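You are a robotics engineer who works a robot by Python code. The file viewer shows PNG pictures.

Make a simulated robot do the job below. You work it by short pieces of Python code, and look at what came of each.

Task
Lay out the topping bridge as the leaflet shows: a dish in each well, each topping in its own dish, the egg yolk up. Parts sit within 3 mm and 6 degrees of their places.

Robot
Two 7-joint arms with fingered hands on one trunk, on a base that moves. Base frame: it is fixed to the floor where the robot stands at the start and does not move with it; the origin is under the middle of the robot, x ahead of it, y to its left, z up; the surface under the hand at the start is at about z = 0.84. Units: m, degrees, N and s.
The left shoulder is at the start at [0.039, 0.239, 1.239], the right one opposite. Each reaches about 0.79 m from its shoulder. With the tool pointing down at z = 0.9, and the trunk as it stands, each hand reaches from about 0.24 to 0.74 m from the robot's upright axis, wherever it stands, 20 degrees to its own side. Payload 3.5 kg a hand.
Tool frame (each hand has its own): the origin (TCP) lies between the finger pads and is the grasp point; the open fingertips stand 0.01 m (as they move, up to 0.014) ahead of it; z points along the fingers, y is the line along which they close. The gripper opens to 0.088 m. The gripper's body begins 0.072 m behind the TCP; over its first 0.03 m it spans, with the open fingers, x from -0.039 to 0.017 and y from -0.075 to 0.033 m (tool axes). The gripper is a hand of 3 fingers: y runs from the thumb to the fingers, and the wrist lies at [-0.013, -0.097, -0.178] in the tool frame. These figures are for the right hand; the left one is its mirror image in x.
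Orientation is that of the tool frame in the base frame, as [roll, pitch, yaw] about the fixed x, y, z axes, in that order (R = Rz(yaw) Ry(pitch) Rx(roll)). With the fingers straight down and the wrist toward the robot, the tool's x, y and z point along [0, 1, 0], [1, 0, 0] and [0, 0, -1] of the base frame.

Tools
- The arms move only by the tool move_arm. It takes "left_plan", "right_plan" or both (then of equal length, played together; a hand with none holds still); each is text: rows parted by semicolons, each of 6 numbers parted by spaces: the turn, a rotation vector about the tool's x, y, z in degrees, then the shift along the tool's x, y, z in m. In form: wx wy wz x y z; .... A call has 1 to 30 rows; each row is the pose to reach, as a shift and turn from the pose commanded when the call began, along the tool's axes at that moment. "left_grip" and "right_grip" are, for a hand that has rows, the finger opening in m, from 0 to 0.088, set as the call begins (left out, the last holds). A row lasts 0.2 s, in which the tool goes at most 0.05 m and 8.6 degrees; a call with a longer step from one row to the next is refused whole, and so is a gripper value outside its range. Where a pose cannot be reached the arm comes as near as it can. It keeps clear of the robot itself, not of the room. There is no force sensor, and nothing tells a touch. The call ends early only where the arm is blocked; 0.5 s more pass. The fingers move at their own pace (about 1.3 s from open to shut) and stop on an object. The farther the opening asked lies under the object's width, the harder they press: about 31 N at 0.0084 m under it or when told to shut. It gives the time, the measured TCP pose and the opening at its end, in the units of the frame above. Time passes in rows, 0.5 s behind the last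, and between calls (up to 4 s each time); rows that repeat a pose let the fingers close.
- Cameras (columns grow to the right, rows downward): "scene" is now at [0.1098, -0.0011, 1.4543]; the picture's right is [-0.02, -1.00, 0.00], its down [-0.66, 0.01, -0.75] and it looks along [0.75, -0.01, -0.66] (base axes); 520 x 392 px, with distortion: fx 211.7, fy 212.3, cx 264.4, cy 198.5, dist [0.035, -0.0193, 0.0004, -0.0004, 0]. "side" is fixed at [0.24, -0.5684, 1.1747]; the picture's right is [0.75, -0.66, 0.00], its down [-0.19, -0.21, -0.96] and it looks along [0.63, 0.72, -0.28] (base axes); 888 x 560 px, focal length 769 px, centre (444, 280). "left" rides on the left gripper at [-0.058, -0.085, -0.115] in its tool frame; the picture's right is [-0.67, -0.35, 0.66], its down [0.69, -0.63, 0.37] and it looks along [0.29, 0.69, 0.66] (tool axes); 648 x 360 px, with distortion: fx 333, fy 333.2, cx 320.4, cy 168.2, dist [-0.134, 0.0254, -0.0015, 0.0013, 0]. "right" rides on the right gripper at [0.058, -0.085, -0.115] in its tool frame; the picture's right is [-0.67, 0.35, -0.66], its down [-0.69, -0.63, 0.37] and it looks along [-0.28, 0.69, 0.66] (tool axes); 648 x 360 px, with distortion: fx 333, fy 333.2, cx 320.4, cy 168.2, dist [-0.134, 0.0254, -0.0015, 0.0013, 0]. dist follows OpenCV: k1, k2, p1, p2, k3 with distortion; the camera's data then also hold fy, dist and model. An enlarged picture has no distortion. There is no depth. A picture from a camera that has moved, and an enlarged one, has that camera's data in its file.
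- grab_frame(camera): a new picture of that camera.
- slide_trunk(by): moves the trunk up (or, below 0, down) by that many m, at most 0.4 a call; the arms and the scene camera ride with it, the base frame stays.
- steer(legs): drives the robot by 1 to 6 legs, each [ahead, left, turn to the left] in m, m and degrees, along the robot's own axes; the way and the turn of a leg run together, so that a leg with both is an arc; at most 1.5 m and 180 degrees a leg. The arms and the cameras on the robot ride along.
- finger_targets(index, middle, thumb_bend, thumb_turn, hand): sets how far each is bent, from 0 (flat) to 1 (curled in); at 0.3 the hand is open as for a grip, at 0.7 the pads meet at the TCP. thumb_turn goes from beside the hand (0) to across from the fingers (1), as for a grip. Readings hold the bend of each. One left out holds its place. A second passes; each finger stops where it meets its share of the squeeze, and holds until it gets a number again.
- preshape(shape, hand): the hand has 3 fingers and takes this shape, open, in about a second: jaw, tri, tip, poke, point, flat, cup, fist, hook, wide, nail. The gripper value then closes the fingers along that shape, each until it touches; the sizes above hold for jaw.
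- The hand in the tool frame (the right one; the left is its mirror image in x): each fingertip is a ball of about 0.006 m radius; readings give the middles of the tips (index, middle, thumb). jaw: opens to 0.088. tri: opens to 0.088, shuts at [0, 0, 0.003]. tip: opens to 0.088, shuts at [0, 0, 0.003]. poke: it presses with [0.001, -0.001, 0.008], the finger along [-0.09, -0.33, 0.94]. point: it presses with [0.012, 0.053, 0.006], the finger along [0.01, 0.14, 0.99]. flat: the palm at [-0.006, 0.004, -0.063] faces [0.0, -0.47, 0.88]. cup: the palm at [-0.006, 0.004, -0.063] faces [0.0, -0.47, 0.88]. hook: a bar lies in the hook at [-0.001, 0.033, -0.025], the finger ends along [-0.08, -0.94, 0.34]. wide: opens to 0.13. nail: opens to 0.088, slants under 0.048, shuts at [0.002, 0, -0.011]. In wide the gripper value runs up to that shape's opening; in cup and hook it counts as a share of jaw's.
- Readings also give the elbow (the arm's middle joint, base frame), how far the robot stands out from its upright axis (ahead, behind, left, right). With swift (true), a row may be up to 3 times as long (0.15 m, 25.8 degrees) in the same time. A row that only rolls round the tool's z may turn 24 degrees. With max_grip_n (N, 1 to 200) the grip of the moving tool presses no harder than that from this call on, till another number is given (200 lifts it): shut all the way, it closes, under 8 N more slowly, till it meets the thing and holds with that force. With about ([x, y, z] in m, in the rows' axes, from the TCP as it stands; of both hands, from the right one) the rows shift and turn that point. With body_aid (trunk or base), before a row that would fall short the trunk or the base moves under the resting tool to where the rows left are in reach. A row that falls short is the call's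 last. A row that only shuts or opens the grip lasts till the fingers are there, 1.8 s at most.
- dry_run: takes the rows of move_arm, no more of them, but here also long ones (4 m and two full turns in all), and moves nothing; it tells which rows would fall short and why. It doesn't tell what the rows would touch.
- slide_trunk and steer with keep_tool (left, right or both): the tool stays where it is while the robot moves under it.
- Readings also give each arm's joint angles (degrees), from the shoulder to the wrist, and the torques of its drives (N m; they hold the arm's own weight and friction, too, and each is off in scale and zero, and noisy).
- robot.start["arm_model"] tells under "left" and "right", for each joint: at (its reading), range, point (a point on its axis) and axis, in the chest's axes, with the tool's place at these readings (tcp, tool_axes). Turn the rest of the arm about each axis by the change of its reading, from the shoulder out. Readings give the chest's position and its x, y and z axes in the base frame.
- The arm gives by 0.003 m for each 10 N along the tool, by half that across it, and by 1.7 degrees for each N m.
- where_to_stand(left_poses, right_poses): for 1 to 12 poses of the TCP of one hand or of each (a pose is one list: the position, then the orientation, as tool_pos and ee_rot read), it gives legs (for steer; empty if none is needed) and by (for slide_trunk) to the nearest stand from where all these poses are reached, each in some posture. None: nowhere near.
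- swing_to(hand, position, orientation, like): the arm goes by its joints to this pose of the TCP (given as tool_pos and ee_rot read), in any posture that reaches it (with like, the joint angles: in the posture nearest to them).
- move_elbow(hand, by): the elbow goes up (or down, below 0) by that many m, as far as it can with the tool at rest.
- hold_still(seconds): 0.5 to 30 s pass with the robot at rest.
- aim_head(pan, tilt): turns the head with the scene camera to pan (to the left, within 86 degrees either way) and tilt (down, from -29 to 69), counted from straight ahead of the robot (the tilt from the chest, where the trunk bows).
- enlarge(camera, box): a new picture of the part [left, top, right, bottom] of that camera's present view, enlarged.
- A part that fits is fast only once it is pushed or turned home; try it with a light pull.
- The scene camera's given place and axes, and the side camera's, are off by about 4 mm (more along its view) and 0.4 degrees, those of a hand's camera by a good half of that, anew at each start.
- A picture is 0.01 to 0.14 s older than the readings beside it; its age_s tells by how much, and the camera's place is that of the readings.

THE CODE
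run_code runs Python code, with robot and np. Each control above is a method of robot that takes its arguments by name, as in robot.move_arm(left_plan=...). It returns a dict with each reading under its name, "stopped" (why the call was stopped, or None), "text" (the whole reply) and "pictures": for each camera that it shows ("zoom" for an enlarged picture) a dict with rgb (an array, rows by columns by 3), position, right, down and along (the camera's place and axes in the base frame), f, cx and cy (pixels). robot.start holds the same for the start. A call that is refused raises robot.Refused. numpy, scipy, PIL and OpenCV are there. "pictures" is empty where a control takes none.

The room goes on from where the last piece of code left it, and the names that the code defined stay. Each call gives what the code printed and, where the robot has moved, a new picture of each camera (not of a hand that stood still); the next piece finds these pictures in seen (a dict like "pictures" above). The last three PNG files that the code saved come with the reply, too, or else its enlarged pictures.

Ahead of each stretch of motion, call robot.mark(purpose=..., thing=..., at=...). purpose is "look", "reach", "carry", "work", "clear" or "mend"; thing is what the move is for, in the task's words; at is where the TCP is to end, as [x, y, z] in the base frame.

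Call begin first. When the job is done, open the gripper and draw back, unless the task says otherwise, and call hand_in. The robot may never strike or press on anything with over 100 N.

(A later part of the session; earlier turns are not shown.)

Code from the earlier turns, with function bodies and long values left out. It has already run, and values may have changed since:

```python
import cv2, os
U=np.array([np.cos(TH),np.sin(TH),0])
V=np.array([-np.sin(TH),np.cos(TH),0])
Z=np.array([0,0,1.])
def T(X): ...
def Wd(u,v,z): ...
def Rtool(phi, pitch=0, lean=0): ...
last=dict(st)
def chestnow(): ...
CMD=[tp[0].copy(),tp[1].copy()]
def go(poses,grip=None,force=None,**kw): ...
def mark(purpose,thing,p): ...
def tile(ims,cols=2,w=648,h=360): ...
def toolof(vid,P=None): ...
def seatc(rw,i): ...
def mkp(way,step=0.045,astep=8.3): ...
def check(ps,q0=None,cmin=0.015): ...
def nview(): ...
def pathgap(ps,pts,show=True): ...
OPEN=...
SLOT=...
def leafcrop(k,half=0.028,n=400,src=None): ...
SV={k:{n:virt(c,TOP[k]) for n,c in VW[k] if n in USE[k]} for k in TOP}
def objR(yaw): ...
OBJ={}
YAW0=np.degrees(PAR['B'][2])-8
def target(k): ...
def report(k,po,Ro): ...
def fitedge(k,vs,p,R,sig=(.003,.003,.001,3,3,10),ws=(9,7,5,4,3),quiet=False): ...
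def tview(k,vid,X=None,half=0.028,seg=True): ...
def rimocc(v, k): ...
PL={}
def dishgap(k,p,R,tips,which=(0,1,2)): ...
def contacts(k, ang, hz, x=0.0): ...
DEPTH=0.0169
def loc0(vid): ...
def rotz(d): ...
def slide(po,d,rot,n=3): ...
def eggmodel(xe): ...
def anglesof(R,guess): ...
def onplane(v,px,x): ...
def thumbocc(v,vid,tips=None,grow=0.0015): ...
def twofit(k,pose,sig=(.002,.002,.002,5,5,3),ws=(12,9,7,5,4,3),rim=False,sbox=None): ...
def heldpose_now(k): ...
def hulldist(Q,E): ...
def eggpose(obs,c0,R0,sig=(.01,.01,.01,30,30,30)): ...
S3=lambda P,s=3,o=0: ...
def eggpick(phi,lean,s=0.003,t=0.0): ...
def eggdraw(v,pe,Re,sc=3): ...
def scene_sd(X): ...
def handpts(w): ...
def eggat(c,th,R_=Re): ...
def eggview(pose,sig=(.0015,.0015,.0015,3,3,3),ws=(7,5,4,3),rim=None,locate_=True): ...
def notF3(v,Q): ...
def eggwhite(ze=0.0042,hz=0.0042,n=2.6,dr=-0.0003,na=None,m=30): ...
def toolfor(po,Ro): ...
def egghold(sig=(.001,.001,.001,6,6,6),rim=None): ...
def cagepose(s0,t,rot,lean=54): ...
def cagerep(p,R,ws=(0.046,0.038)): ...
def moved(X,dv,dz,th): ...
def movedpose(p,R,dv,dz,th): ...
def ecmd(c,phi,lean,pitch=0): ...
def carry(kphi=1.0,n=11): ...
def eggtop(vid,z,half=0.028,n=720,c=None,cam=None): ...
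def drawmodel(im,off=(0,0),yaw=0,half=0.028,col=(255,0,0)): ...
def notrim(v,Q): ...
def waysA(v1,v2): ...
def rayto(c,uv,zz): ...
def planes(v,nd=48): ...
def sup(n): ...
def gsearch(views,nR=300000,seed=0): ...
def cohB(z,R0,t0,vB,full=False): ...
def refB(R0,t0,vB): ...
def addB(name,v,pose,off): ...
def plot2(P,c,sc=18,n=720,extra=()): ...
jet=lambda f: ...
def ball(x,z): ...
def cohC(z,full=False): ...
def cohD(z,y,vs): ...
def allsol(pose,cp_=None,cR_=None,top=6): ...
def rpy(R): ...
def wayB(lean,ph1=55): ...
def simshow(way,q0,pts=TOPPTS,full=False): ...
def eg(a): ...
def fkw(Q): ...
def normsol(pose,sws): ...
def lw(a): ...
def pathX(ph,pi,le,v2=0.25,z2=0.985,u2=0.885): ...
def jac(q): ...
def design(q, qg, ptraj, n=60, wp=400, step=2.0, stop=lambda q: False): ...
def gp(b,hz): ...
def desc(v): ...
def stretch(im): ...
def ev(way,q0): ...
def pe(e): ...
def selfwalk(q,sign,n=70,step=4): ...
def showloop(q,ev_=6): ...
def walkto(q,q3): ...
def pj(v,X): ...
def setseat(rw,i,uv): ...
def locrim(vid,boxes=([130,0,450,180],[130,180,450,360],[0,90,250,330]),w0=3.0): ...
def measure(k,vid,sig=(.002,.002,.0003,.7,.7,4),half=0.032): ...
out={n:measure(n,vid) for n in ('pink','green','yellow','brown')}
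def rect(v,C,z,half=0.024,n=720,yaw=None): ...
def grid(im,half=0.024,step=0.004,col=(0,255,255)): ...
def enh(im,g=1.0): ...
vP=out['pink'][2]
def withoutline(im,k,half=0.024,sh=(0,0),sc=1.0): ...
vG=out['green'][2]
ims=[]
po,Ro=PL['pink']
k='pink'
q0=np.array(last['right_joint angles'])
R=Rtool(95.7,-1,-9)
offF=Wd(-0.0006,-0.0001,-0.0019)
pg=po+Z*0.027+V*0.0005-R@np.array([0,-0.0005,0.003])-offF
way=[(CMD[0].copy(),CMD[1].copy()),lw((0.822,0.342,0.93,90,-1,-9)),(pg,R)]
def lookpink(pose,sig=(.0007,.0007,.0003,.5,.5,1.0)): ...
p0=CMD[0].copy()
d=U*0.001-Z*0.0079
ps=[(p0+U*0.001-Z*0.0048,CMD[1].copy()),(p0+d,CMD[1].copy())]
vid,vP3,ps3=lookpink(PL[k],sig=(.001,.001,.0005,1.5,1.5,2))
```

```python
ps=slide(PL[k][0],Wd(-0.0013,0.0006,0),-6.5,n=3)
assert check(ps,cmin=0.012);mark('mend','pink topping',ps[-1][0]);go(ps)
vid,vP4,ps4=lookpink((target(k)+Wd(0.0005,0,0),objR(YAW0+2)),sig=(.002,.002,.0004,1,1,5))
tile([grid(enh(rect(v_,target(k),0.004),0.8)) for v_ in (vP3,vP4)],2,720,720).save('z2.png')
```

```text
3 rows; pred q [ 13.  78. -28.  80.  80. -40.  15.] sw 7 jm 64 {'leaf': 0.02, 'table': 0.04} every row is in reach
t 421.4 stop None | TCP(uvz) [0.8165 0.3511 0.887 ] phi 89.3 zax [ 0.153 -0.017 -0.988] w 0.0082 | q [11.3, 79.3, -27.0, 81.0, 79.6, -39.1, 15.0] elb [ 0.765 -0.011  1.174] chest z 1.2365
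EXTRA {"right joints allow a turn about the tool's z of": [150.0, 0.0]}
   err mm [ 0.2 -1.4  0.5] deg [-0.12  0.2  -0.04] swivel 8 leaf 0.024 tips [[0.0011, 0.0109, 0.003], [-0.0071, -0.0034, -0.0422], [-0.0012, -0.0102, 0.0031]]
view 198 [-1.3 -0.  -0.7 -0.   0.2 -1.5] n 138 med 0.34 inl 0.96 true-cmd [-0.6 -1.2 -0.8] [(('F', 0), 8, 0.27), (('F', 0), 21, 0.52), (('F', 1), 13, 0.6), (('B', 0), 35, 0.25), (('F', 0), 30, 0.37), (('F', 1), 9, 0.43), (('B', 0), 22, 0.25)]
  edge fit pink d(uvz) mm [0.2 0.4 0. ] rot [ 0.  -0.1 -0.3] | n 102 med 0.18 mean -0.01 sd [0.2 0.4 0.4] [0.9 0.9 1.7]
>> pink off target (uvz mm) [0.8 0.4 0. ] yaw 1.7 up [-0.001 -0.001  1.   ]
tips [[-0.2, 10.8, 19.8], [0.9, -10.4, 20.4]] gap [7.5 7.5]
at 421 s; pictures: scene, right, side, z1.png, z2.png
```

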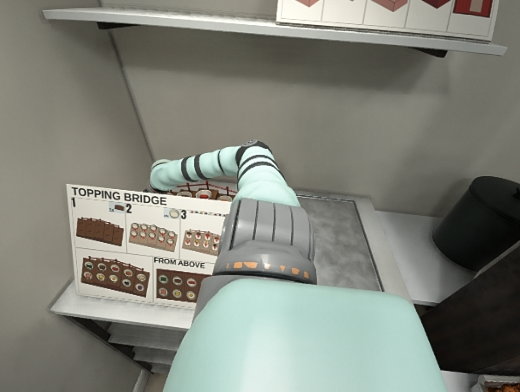

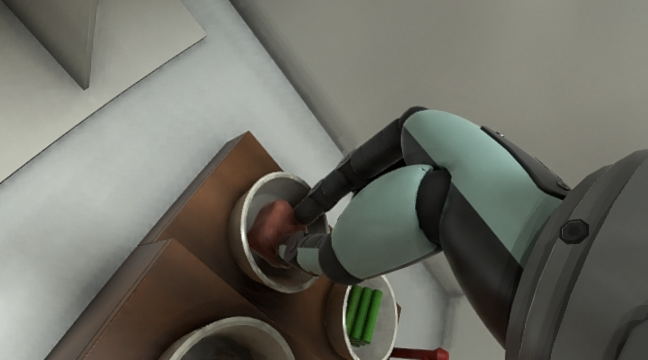

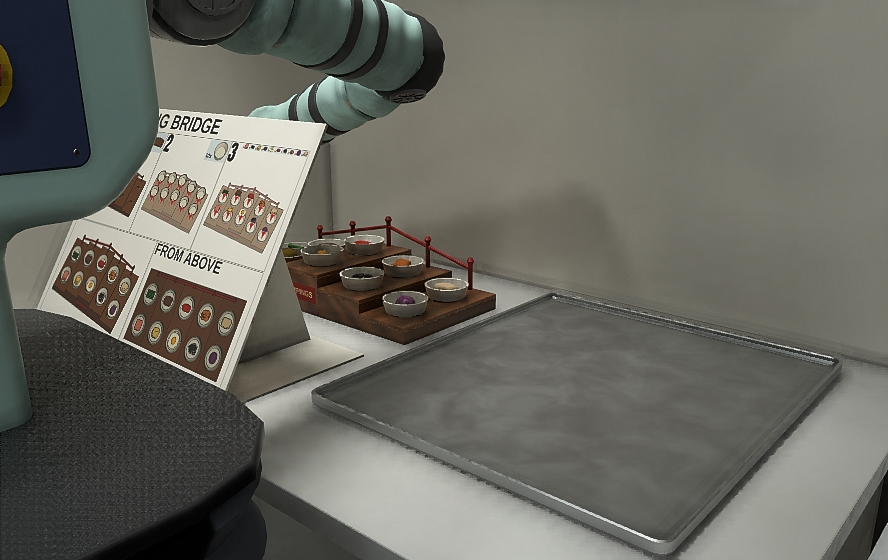

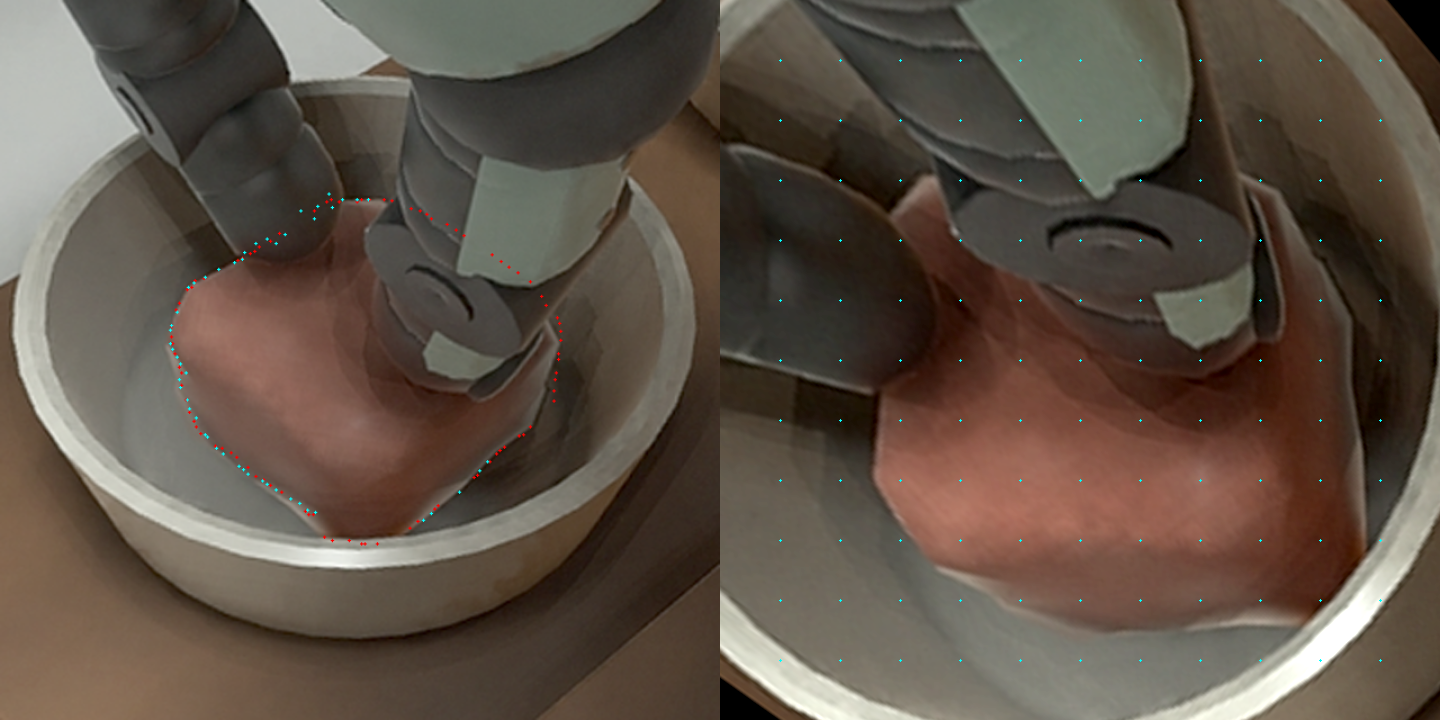

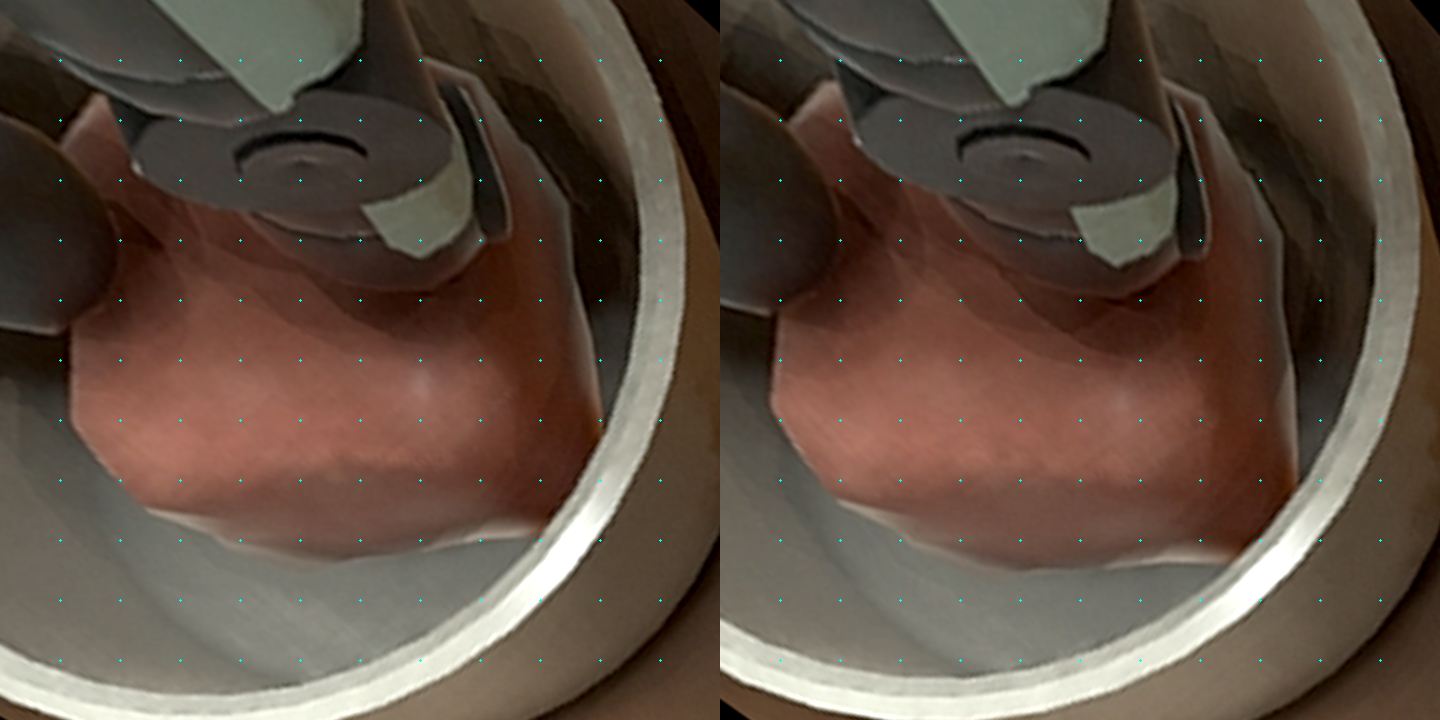

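```python
PL['pink']=ps4;cp,cR=chestnow();q0=np.array(last['right_joint angles'])
way=[(CMD[0]+Z*0.008,CMD[1].copy()),(CMD[0]+Z*0.034,CMD[1].copy()),lw((0.85,0.30,0.972,72,0,-8))]
ps=[(CMD[0]+Z*0.004,CMD[1].copy())]+mkp(way);print([T(p).round(3).tolist() for p,_ in ps])
assert check(ps,cmin=0.015)
mark('clear','pink topping',ps[-1][0]);go(ps,grip=0.013)
vid=nview();ob=loc0(vid)
out={n:measure(n,vid) for n in ('pink','green','yellow','brown')}
vP5=out['pink'][2]
tile([withoutline(enh(rect(vP5,target('pink'),z)),'pink',sh=(0.0005,0.0003),sc=0.93) for z in (0.0005,0.0125)]+[out['pink'][1],out['green'][1]],2,720,720).save('z1.png')
```

```text
[[0.816, 0.352, 0.891], [0.816, 0.352, 0.919], [0.823, 0.341, 0.949], [0.84, 0.316, 0.967], [0.85, 0.3, 0.972]]
5 rows; pred q [ -4. 101. -21.  94.  78. -37.  46.] sw 28 jm 46 {'leaf': 0.022, 'table': 0.044} every row is in reach
t 422.9 stop None | TCP(uvz) [0.8511 0.2996 0.9724] phi 72.1 zax [ 0.134 -0.039 -0.99 ] w 0.013 | q [-5.7, 102.5, -20.3, 94.4, 77.4, -34.7, 47.0] elb [ 0.772 -0.041  1.288] chest z 1.2365
EXTRA {"right joints allow a turn about the tool's z of": [90.0, 0.0]}
   err mm [ 1.1 -0.4  0.4] deg [-0.21  0.   -0.1 ] swivel 30 leaf 0.044 tips [[-0.0004, 0.0114, 0.0029], [-0.0078, -0.0024, -0.0402], [-0.0012, -0.0128, 0.0014]]
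view 199 [ 0.4 -0.7 -0.4 -0.5 -0.4  0.2] n 581 med 0.22 inl 0.97 | true-cmd uvz [-0.9  1.  -0.9] [-0.34  0.11 -0.13] {'sB0': [0.6, 0.1], 'sB1': [-1.0, 1.0], 'sF0': [-0.8, 0.2], 'sF1': [0.5, 1.0]}
  edge fit pink d(uvz) mm [-0.9 -0.1 -0.1] rot [-0.1 -0.  -0.5] | n 191 med 0.24 mean 0.22 sd [0.1 0.2 0.3] [0.7 0.7 1. ]
>> pink off target (uvz mm) [-0.1  0.2 -0.1] yaw 1.3 up [-0.002  0.002  1.   ]
  edge fit green d(uvz) mm [ 0.1  0.  -0. ] rot [-0.   0.   0.1] | n 174 med 0.01 mean 0.01 sd [0.2 0.3 0.3] [0.7 0.6 0.7]
>> green off target (uvz mm) [1.5 1.3 0.1] yaw 2.3 up [0.003 0.005 1.   ]
  edge fit yellow d(uvz) mm [-0.  -0.2 -0.1] rot [-0.   0.  -0.6] | n 183 med 0.18 mean 0.08 sd [0.2 0.1 0.3] [0.7 0.7 1.4]
>> yellow off target (uvz mm) [-0.4 -0.3 -0.1] yaw 2.9 up [-0.003  0.002  1.   ]
  edge fit brown d(uvz) mm [-0.6 -0.4 -0.1] rot [-0.1  0.1 -2.4] | n 192 med 0.19 mean 0.11 sd [0.2 0.2 0.3] [0.7 0.7 1.1]
>> brown off target (uvz mm) [ 0.2 -0.4 -0.1] yaw -1.4 up [0.003 0.004 1.   ]
at 423 s; pictures: scene, right, side, z1.png
```

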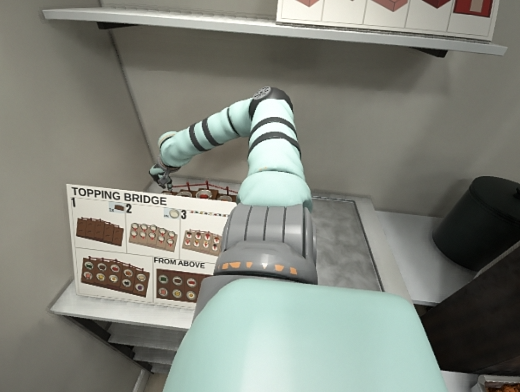

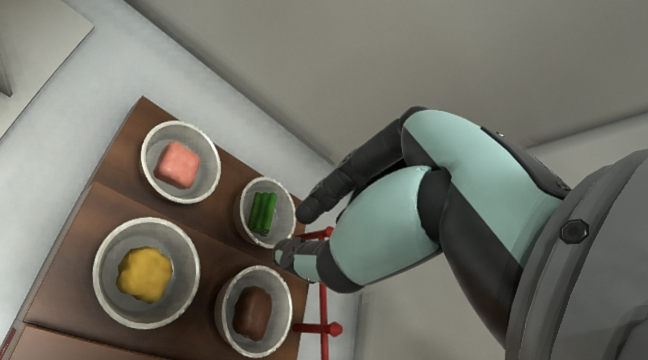

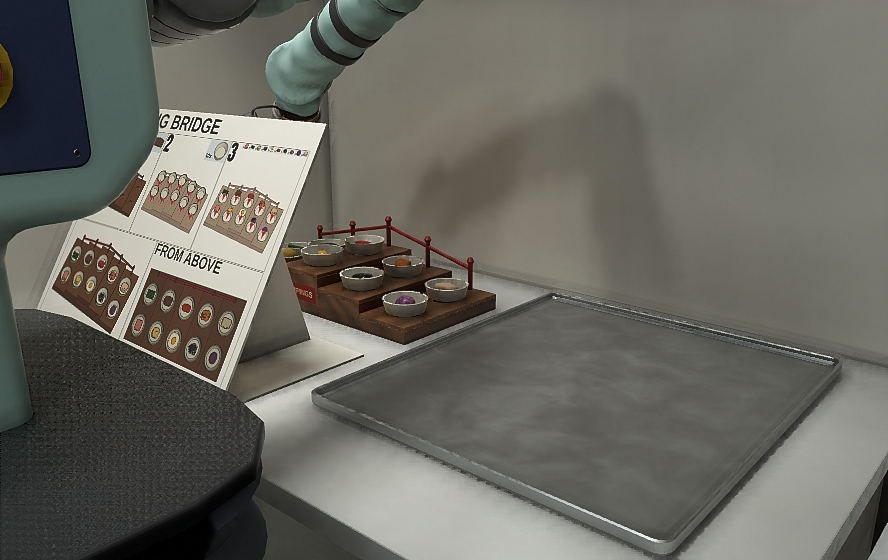

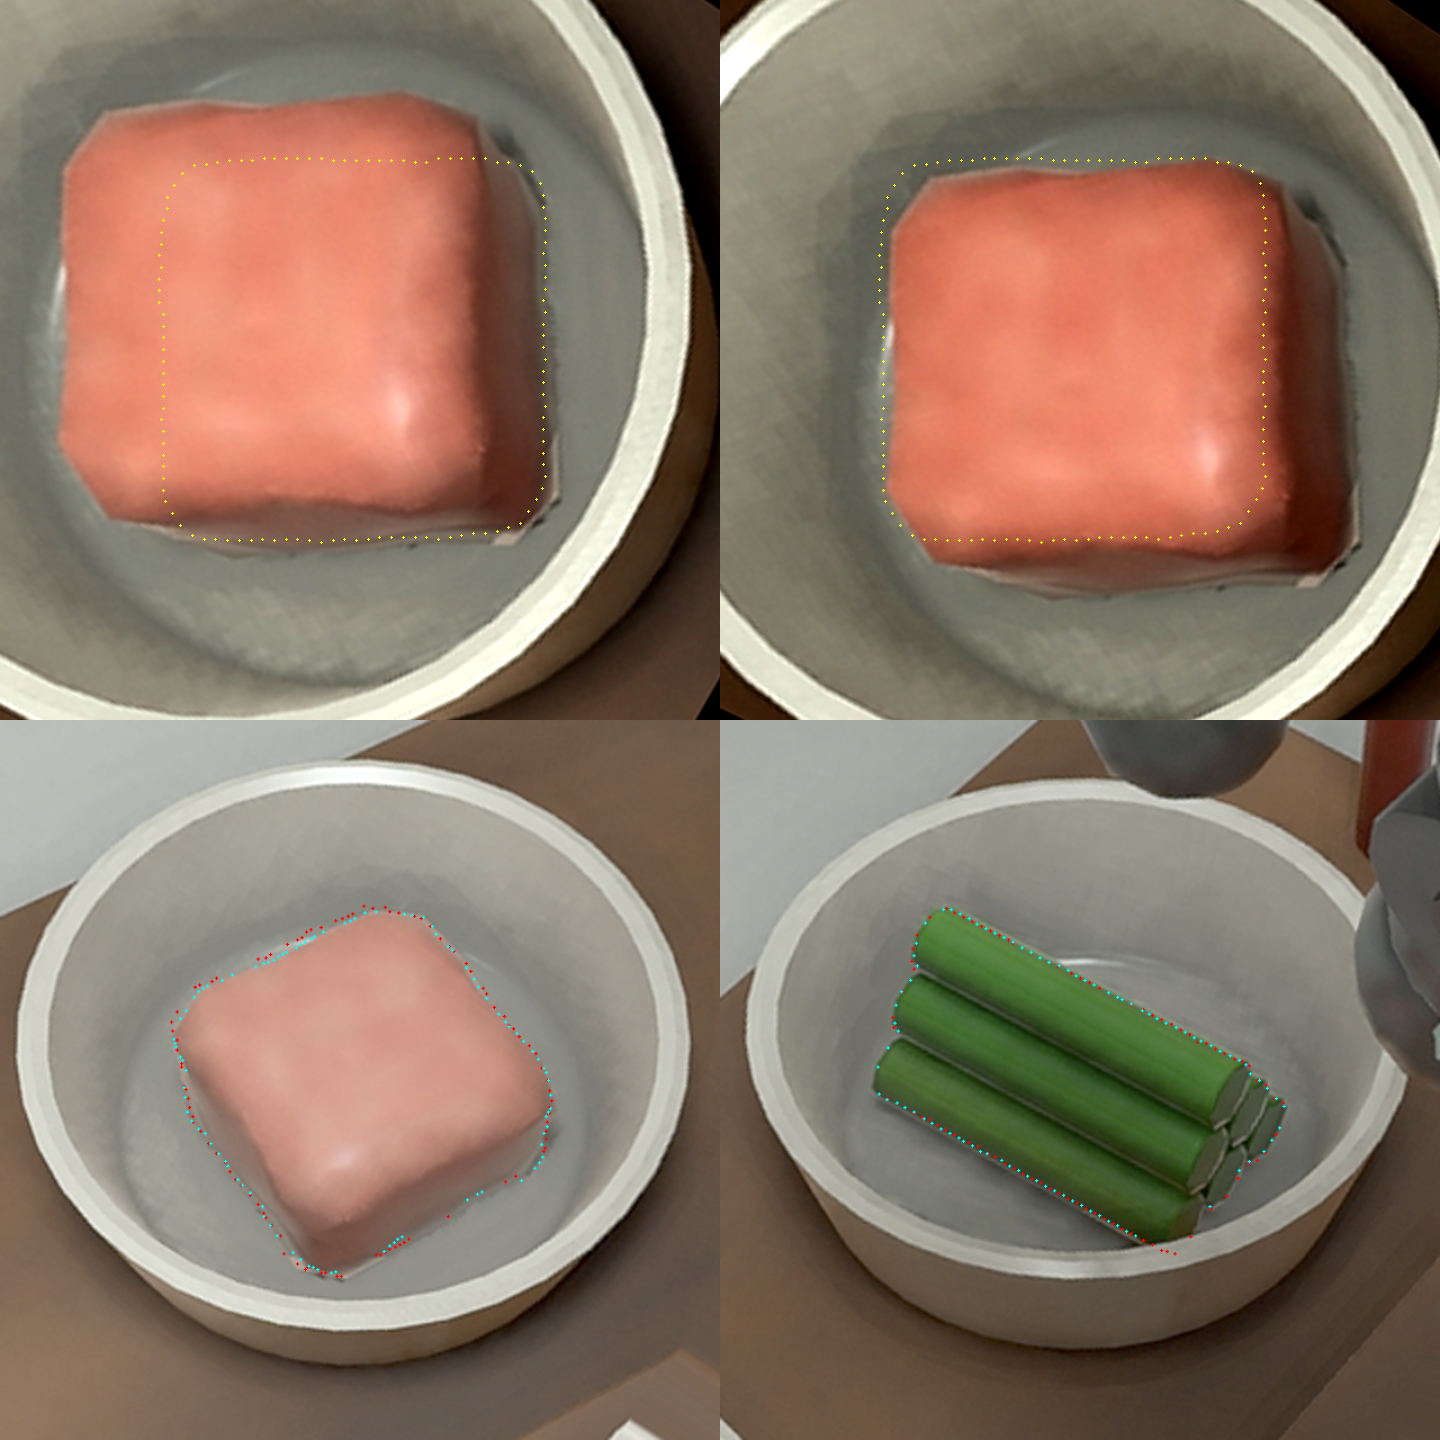

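```python
PL['pink']=out['pink'][0]
cp,cR=chestnow();q0=np.array(last['right_joint angles']);start=(CMD[0].copy(),CMD[1].copy())
def vis(a):
    p,R=lw(a);C=p+R@np.array([0.058,-0.085,-0.115]);ax=R@np.array([[-0.67,0.35,-0.66],[-0.69,-0.63,0.37],[-0.28,0.69,0.66]]).T;o={}
    for n in SLOT:
        d=(target(n)+Z*0.012-C)@ax;x,y=d[:2]/d[2];r2=x*x+y*y;f=1-0.134*r2+0.0254*r2*r2;px,py=320+333*x*f,168+333*y*f;m=333*0.02/d[2]
        ok=m<px<648-m and m<py<360-m and not(px>255-m and 110-m<py<310+m and px+0.0*py>255-m and py>110+ (400-px)*0.55-m)
        if ok:o[n]=int(np.degrees(np.arccos(-(ax@d)[2]/np.linalg.norm(d))))
    return o
for a in ((0.872,0.14,1.0,55,0,0),(0.875,0.13,1.0,40,0,-10),(0.885,0.12,1.0,30,0,-10),(0.89,0.05,1.0,25,0,-10),(0.89,0.0,1.0,25,0,-10),(0.90,-0.04,1.0,20,0,-12),(0.90,-0.04,1.0,20,0,0),(0.88,-0.05,1.02,20,0,-12),(0.91,-0.05,1.0,5,0,-12)):
    w=[start,lw((0.88,0.20,0.992,(72+a[3])/2-8,0,-12)),lw(a)];print(a,vis(a),'\n      ',pe(ev(w,q0)))
```

```text
(0.872, 0.14, 1.0, 55, 0, 0) {'green': 48, 'brown': 42, 'pink': 46, 'yellow': 37, 'egg': 25, 'black': 9} 
       [ 30. 131. -86. 113.  17.  -6. 116.] sw 61 leaf 48 shelf 38 jm 16 q6 6 step 21 err 0.1 n 6
(0.875, 0.13, 1.0, 40, 0, -10) {'brown': 42, 'red': 37, 'orange': 32, 'egg': 22, 'black': 14} 
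       [  1. 134. -60. 118.  39. -27. 124.] sw 70 leaf 45 shelf 45 jm 13 q6 27 step 20 err 0.1 n 6
(0.885, 0.12, 1.0, 30, 0, -10) {'brown': 39, 'red': 34, 'orange': 30, 'egg': 18, 'black': 12} 
       [ -5. 134. -55. 117.  50. -31. 126.] sw 72 leaf 45 shelf 47 jm 13 q6 31 step 17 err 0.1 n 7
(0.89, 0.05, 1.0, 25, 0, -10) {'orange': 29, 'beige': 27} 
       [  5. 137. -73. 122.  34. -29. 140.] sw 77 leaf 43 shelf 45 jm 10 q6 29 step 16 err 0.1 n 9
(0.89, 0.0, 1.0, 25, 0, -10) {'orange': 33, 'beige': 26} 
       [ 15. 139. -90. 124.  18. -27. 147.] sw 78 leaf 44 shelf 46 jm 8 q6 27 step 16 err 0.1 n 10
(0.9, -0.04, 1.0, 20, 0, -12) {'beige': 25} 
       [ 15. 139. -95. 123.  17. -27. 150.] sw 82 leaf 42 shelf 45 jm 8 q6 27 step 15 err 0.1 n 11
(0.9, -0.04, 1.0, 20, 0, 0) {'orange': 36, 'beige': 24} 
       [  38.  143. -114.  120.   -1.  -17.  156.] sw 72 leaf 42 shelf 45 jm 4 q6 17 step 16 err 0.1 n 11
(0.88, -0.05, 1.02, 20, 0, -12) {'beige': 27} 
       [ 18. 145. -98. 129.  17. -27. 148.] sw 80 leaf 44 shelf 45 jm 2 q6 27 step 15 err 1.2 n 11
(0.91, -0.05, 1.0, 5, 0, -12) {'beige': 18} 
       [  2. 138. -84. 120.  38. -27. 149.] sw 87 leaf 39 shelf 45 jm 9 q6 27 step 13 err 0.1 n 12
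at 423 s; pictures: none, as the robot has not moved
```

```python
a=(0.872,0.128,1.0,42,0,-10)
way=[start,lw((0.866,0.21,0.993,52,0,-12)),lw(a)];e=ev(way,q0);print(pe(e),vis(a))
ps=mkp(way);print((pathgap(ps,OPEN,False)*1e3).round(0));assert check(ps,cmin=0.03)
mark('clear','topping bridge',ps[-1][0]);go(ps,grip=0.088,force=200)
vid=nview();ob=loc0(vid)
out={n:measure(n,vid) for n in ('red','orange','black')}
ve=tview('egg',vid,target('egg')+Z*0.008,seg=False,half=0.032)
tile([o[1] for o in out.values()]+[ve['rgb']],2,640,640).save('z1.png')
```

```text
[  4. 134. -62. 119.  36. -27. 125.] sw 70 leaf 36 shelf 46 jm 13 q6 27 step 22 err 0.1 n 6 {'brown': 43, 'red': 38, 'orange': 32, 'egg': 24, 'black': 15}
[89. 56. 63. 66. 69. 89.]
6 rows; pred q [  4. 134. -63. 119.  36. -27. 124.] sw 69 jm 13 {'leaf': 0.036, 'shelf': 0.046} every row is in reach
t 425.0 stop None | TCP(uvz) [0.8739 0.1264 0.9984] phi 42.0 zax [ 0.114 -0.134 -0.984] w 0.083 | q [5.0, 133.1, -63.6, 118.9, 35.7, -26.6, 123.8] elb [ 0.711 -0.049  1.423] chest z 1.2383
EXTRA {"right joints allow a turn about the tool's z of": [70.0, -360.0]}
   err mm [ 1.9 -1.6 -1.6] deg [ 0.28 -0.1  -0.1 ] swivel 69 leaf 0.043 tips [[0.0, 0.0485, 0.0021], [-0.0078, -0.0024, -0.0402], [0.0003, -0.0496, 0.0005]]
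view 200 [-0.9 -0.3  0.1  0.2 -0.6 -1.6] n 838 med 0.21 inl 0.99 | true-cmd uvz [ 0.3  0.3 -3.6] [ 0.22 -0.03 -0.17] {'sB0': [0.7, -0.1], 'sB1': [-0.9, 0.8], 'sB2': [0.7, -0.8], 'sB3': [0.2, 0.3], 'sB4': [0.9, -0.3], 'sF1': [0.5, 0.9], 'sF2': [0.3, -0.6], 'sF3': [-0.3, -1.2]}
  edge fit red d(uvz) mm [ 1.1 -0.8  0.1] rot [0.1 0.  1.5] | n 185 med 0.17 mean -0.09 sd [0.2 0.2 0.3] [0.7 0.7 1. ]
>> red off target (uvz mm) [-0.9 -0.2 -0.7] yaw -1.1 up [-0.01  -0.001  1.   ]
  edge fit orange d(uvz) mm [ 1.   0.2 -0.1] rot [-0.2 -0.1 -0.4] | n 183 med 0.20 mean 0.10 sd [0.2 0.1 0.3] [0.7 0.7 1.2]
>> orange off target (uvz mm) [-0.4  0.4 -0.5] yaw 1.9 up [ 0.002 -0.002  1.   ]
  edge fit black d(uvz) mm [ 0.7 -0.6 -0. ] rot [ 0.1 -0.  -3.1] | n 152 med 0.17 mean 0.11 sd [0.1 0.1 0.3] [0.7 0.7 0.9]
>> black off target (uvz mm) [ 0.9 -0.6 -0.1] yaw -3.4 up [0.009 0.012 1.   ]
at 425 s; pictures: scene, right, side, z1.png
```

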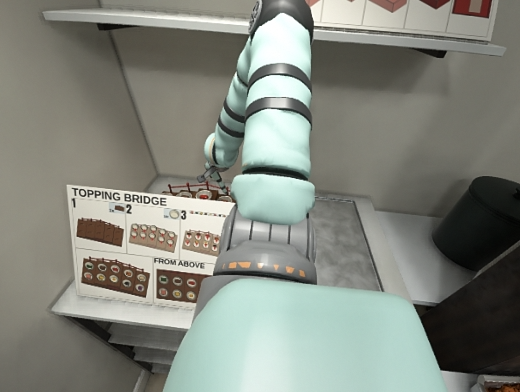

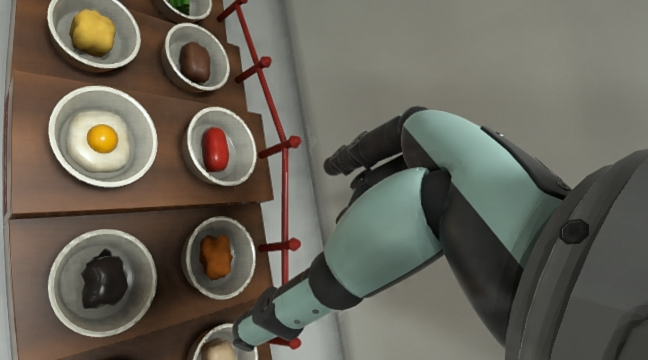

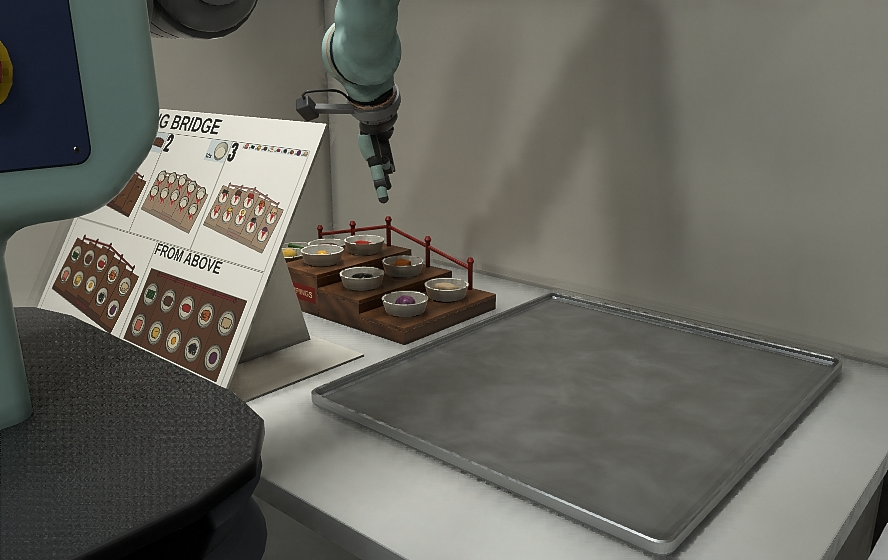

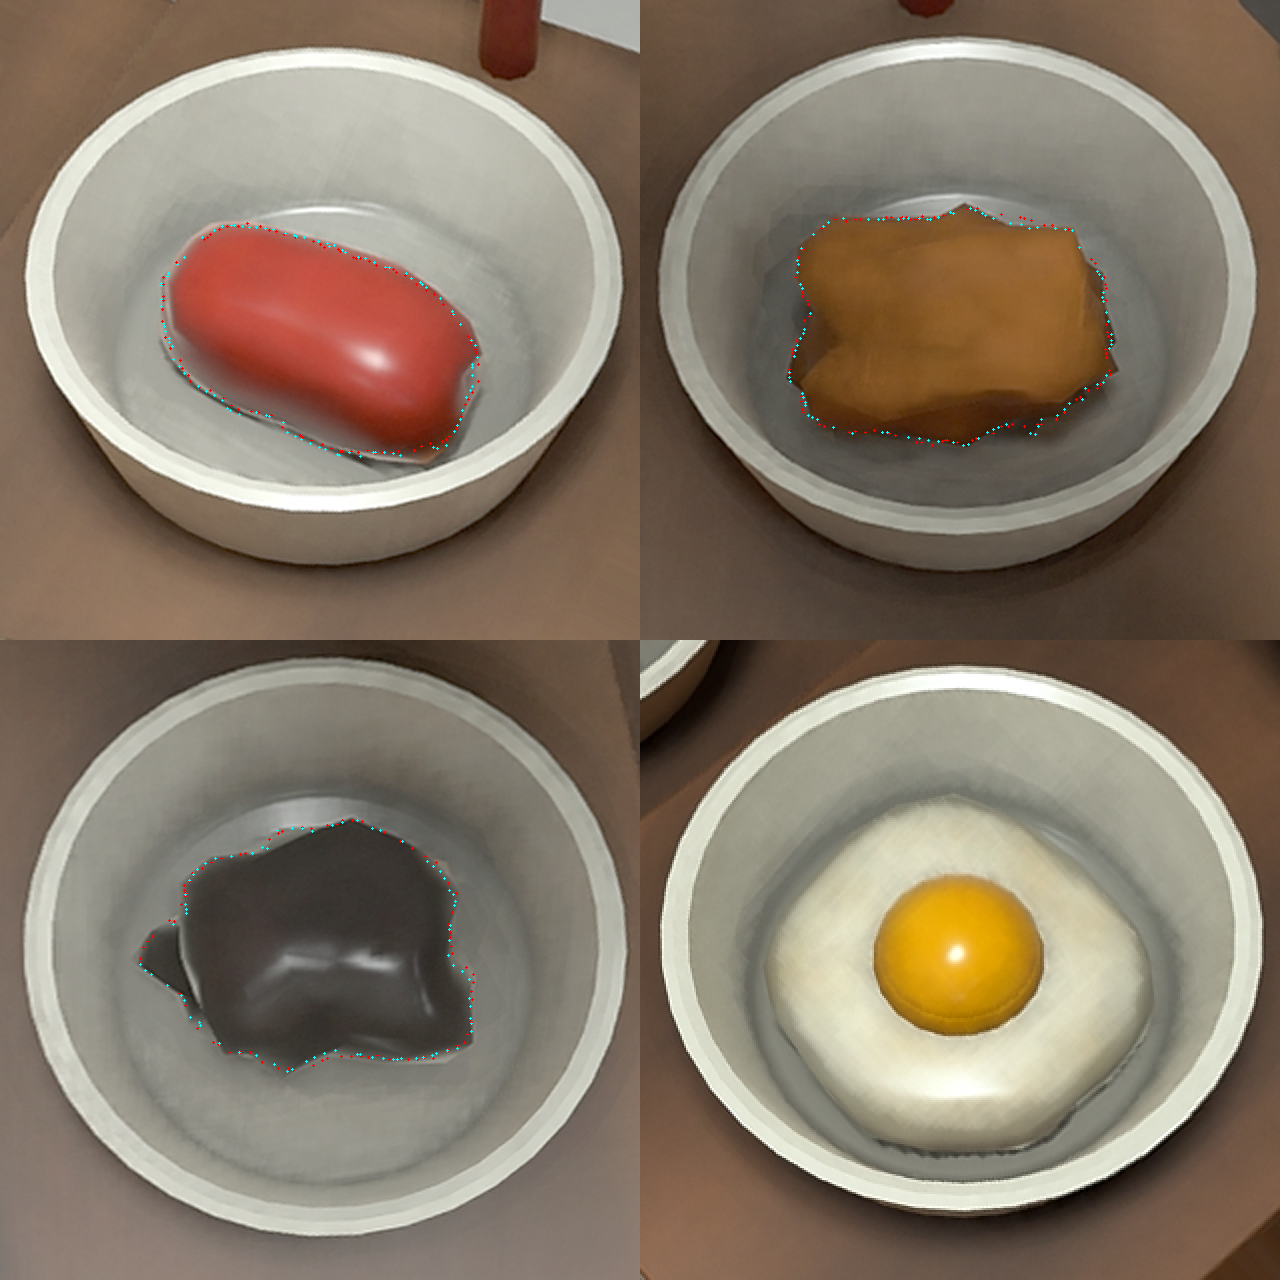

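```python
ims=[]
for n,v_,z_ in (('red',out['red'][2],0.007),('orange',out['orange'][2],0.007),('black',out['black'][2],0.006),('egg',ve,0.003)):
    ims+=[withoutline(enh(rect(v_,target(n),z_,half=0.028,n=480),0.7),n,half=0.028,sc=0.95)]
ims+=[enh(leafcrop(n,half=0.028,n=480),0.7) for n in ('red','orange','black','egg')]
tile(ims,4,480,480).save('z1.png')
```

```text
at 425 s; pictures: z1.png
```

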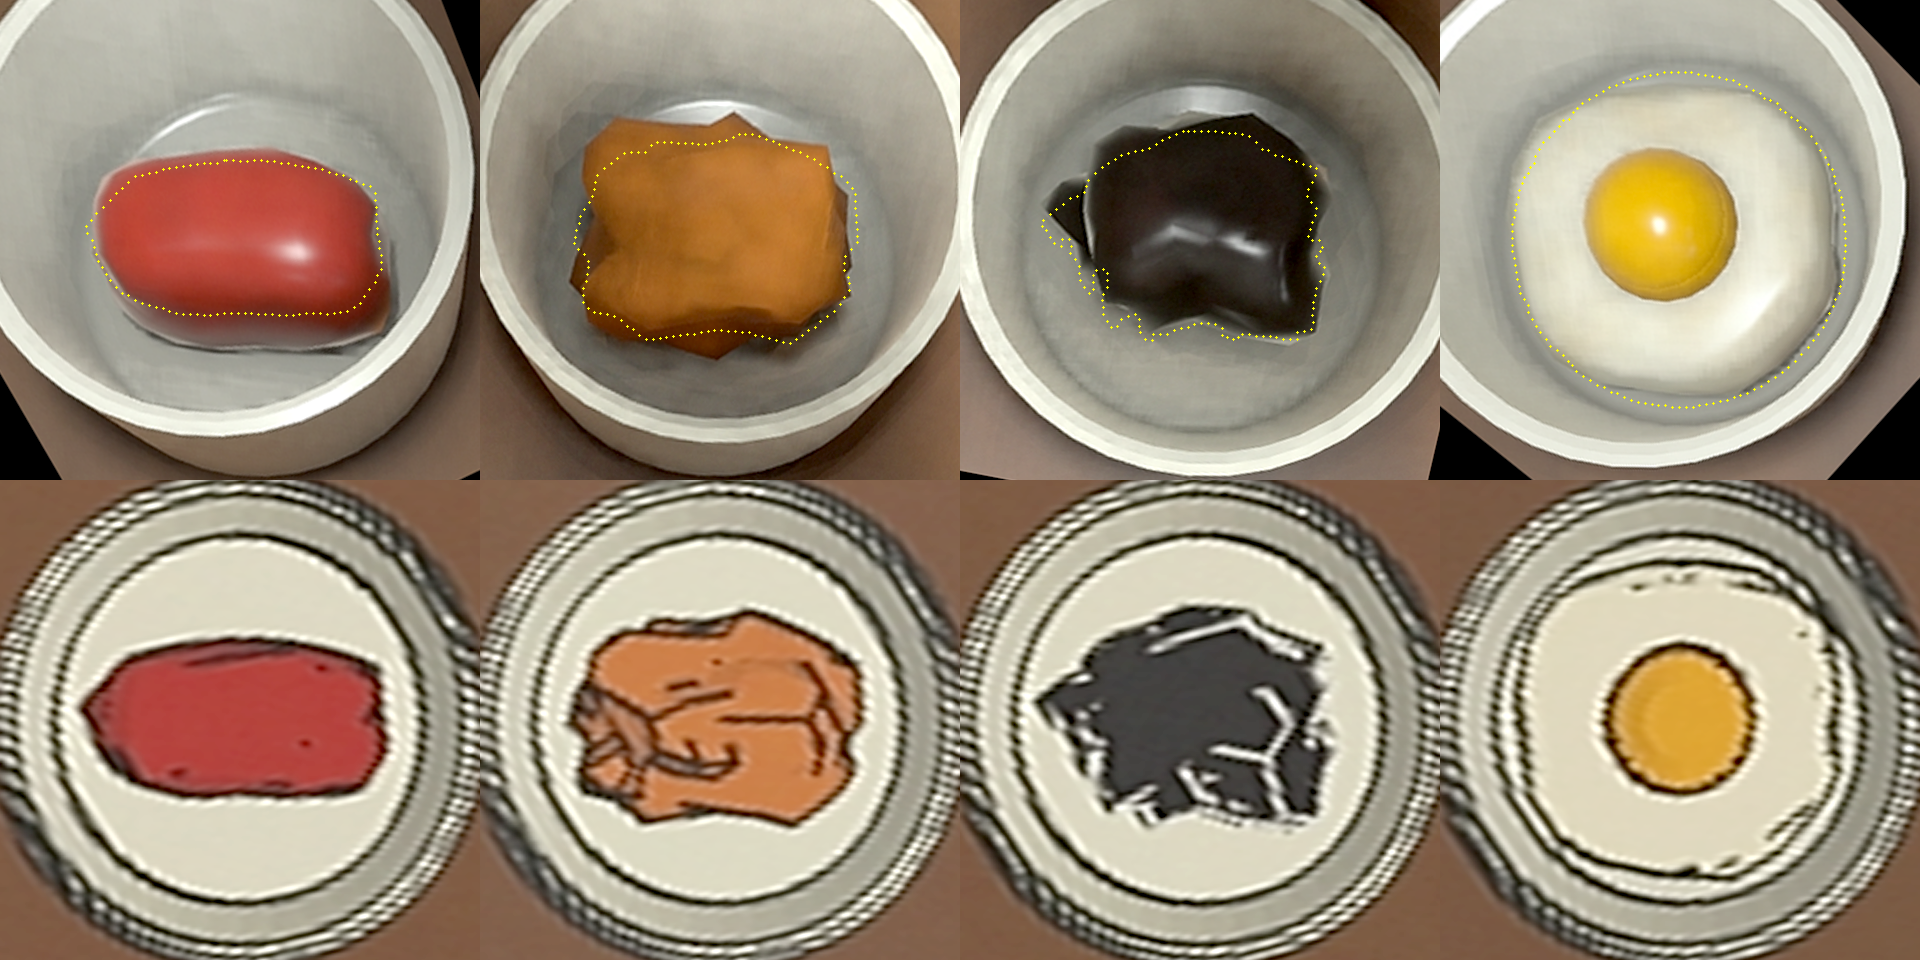

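```python
vB=tview('black',vid,target('black')+Z*0.007,seg=False,half=0.022)
def gam(im,g=0.55): return (np.clip(im/ np.percentile(im,99),0,1)**g*255).astype(np.uint8)
tile([grid(gam(rect(vB,target('black'),0.006,half=0.022,n=800)),half=0.022),grid(gam(leafcrop('black',half=0.022,n=800),0.8),half=0.022)],2,800,800).save('z1.png')
print(T(vB['along']),T(vB['position']-target('black')));print({a:(T(b['along']).round(2).tolist()) for a,b in SV['black'].items()},OBJ['black'][:3])
tile([gam(b['rgb']) for b in SV['black'].values()],3,500,500).save('z2.png')
```

```text
[ 0.26812658 -0.04967677 -0.96210205] [-0.06018681  0.01115103  0.22296463]
{'side': [0.78, 0.46, -0.43], '0z': [0.63, -0.22, -0.74], '24z': [0.18, 0.71, -0.68], '25z': [0.11, 0.44, -0.89], '30z': [-0.01, 0.14, -0.99], '53': [0.27, 0.12, -0.95], '99': [-0.65, -0.08, -0.75]} [ 0.7706256  -0.15057203 61.68920678]
at 425 s; pictures: z1.png, z2.png
```

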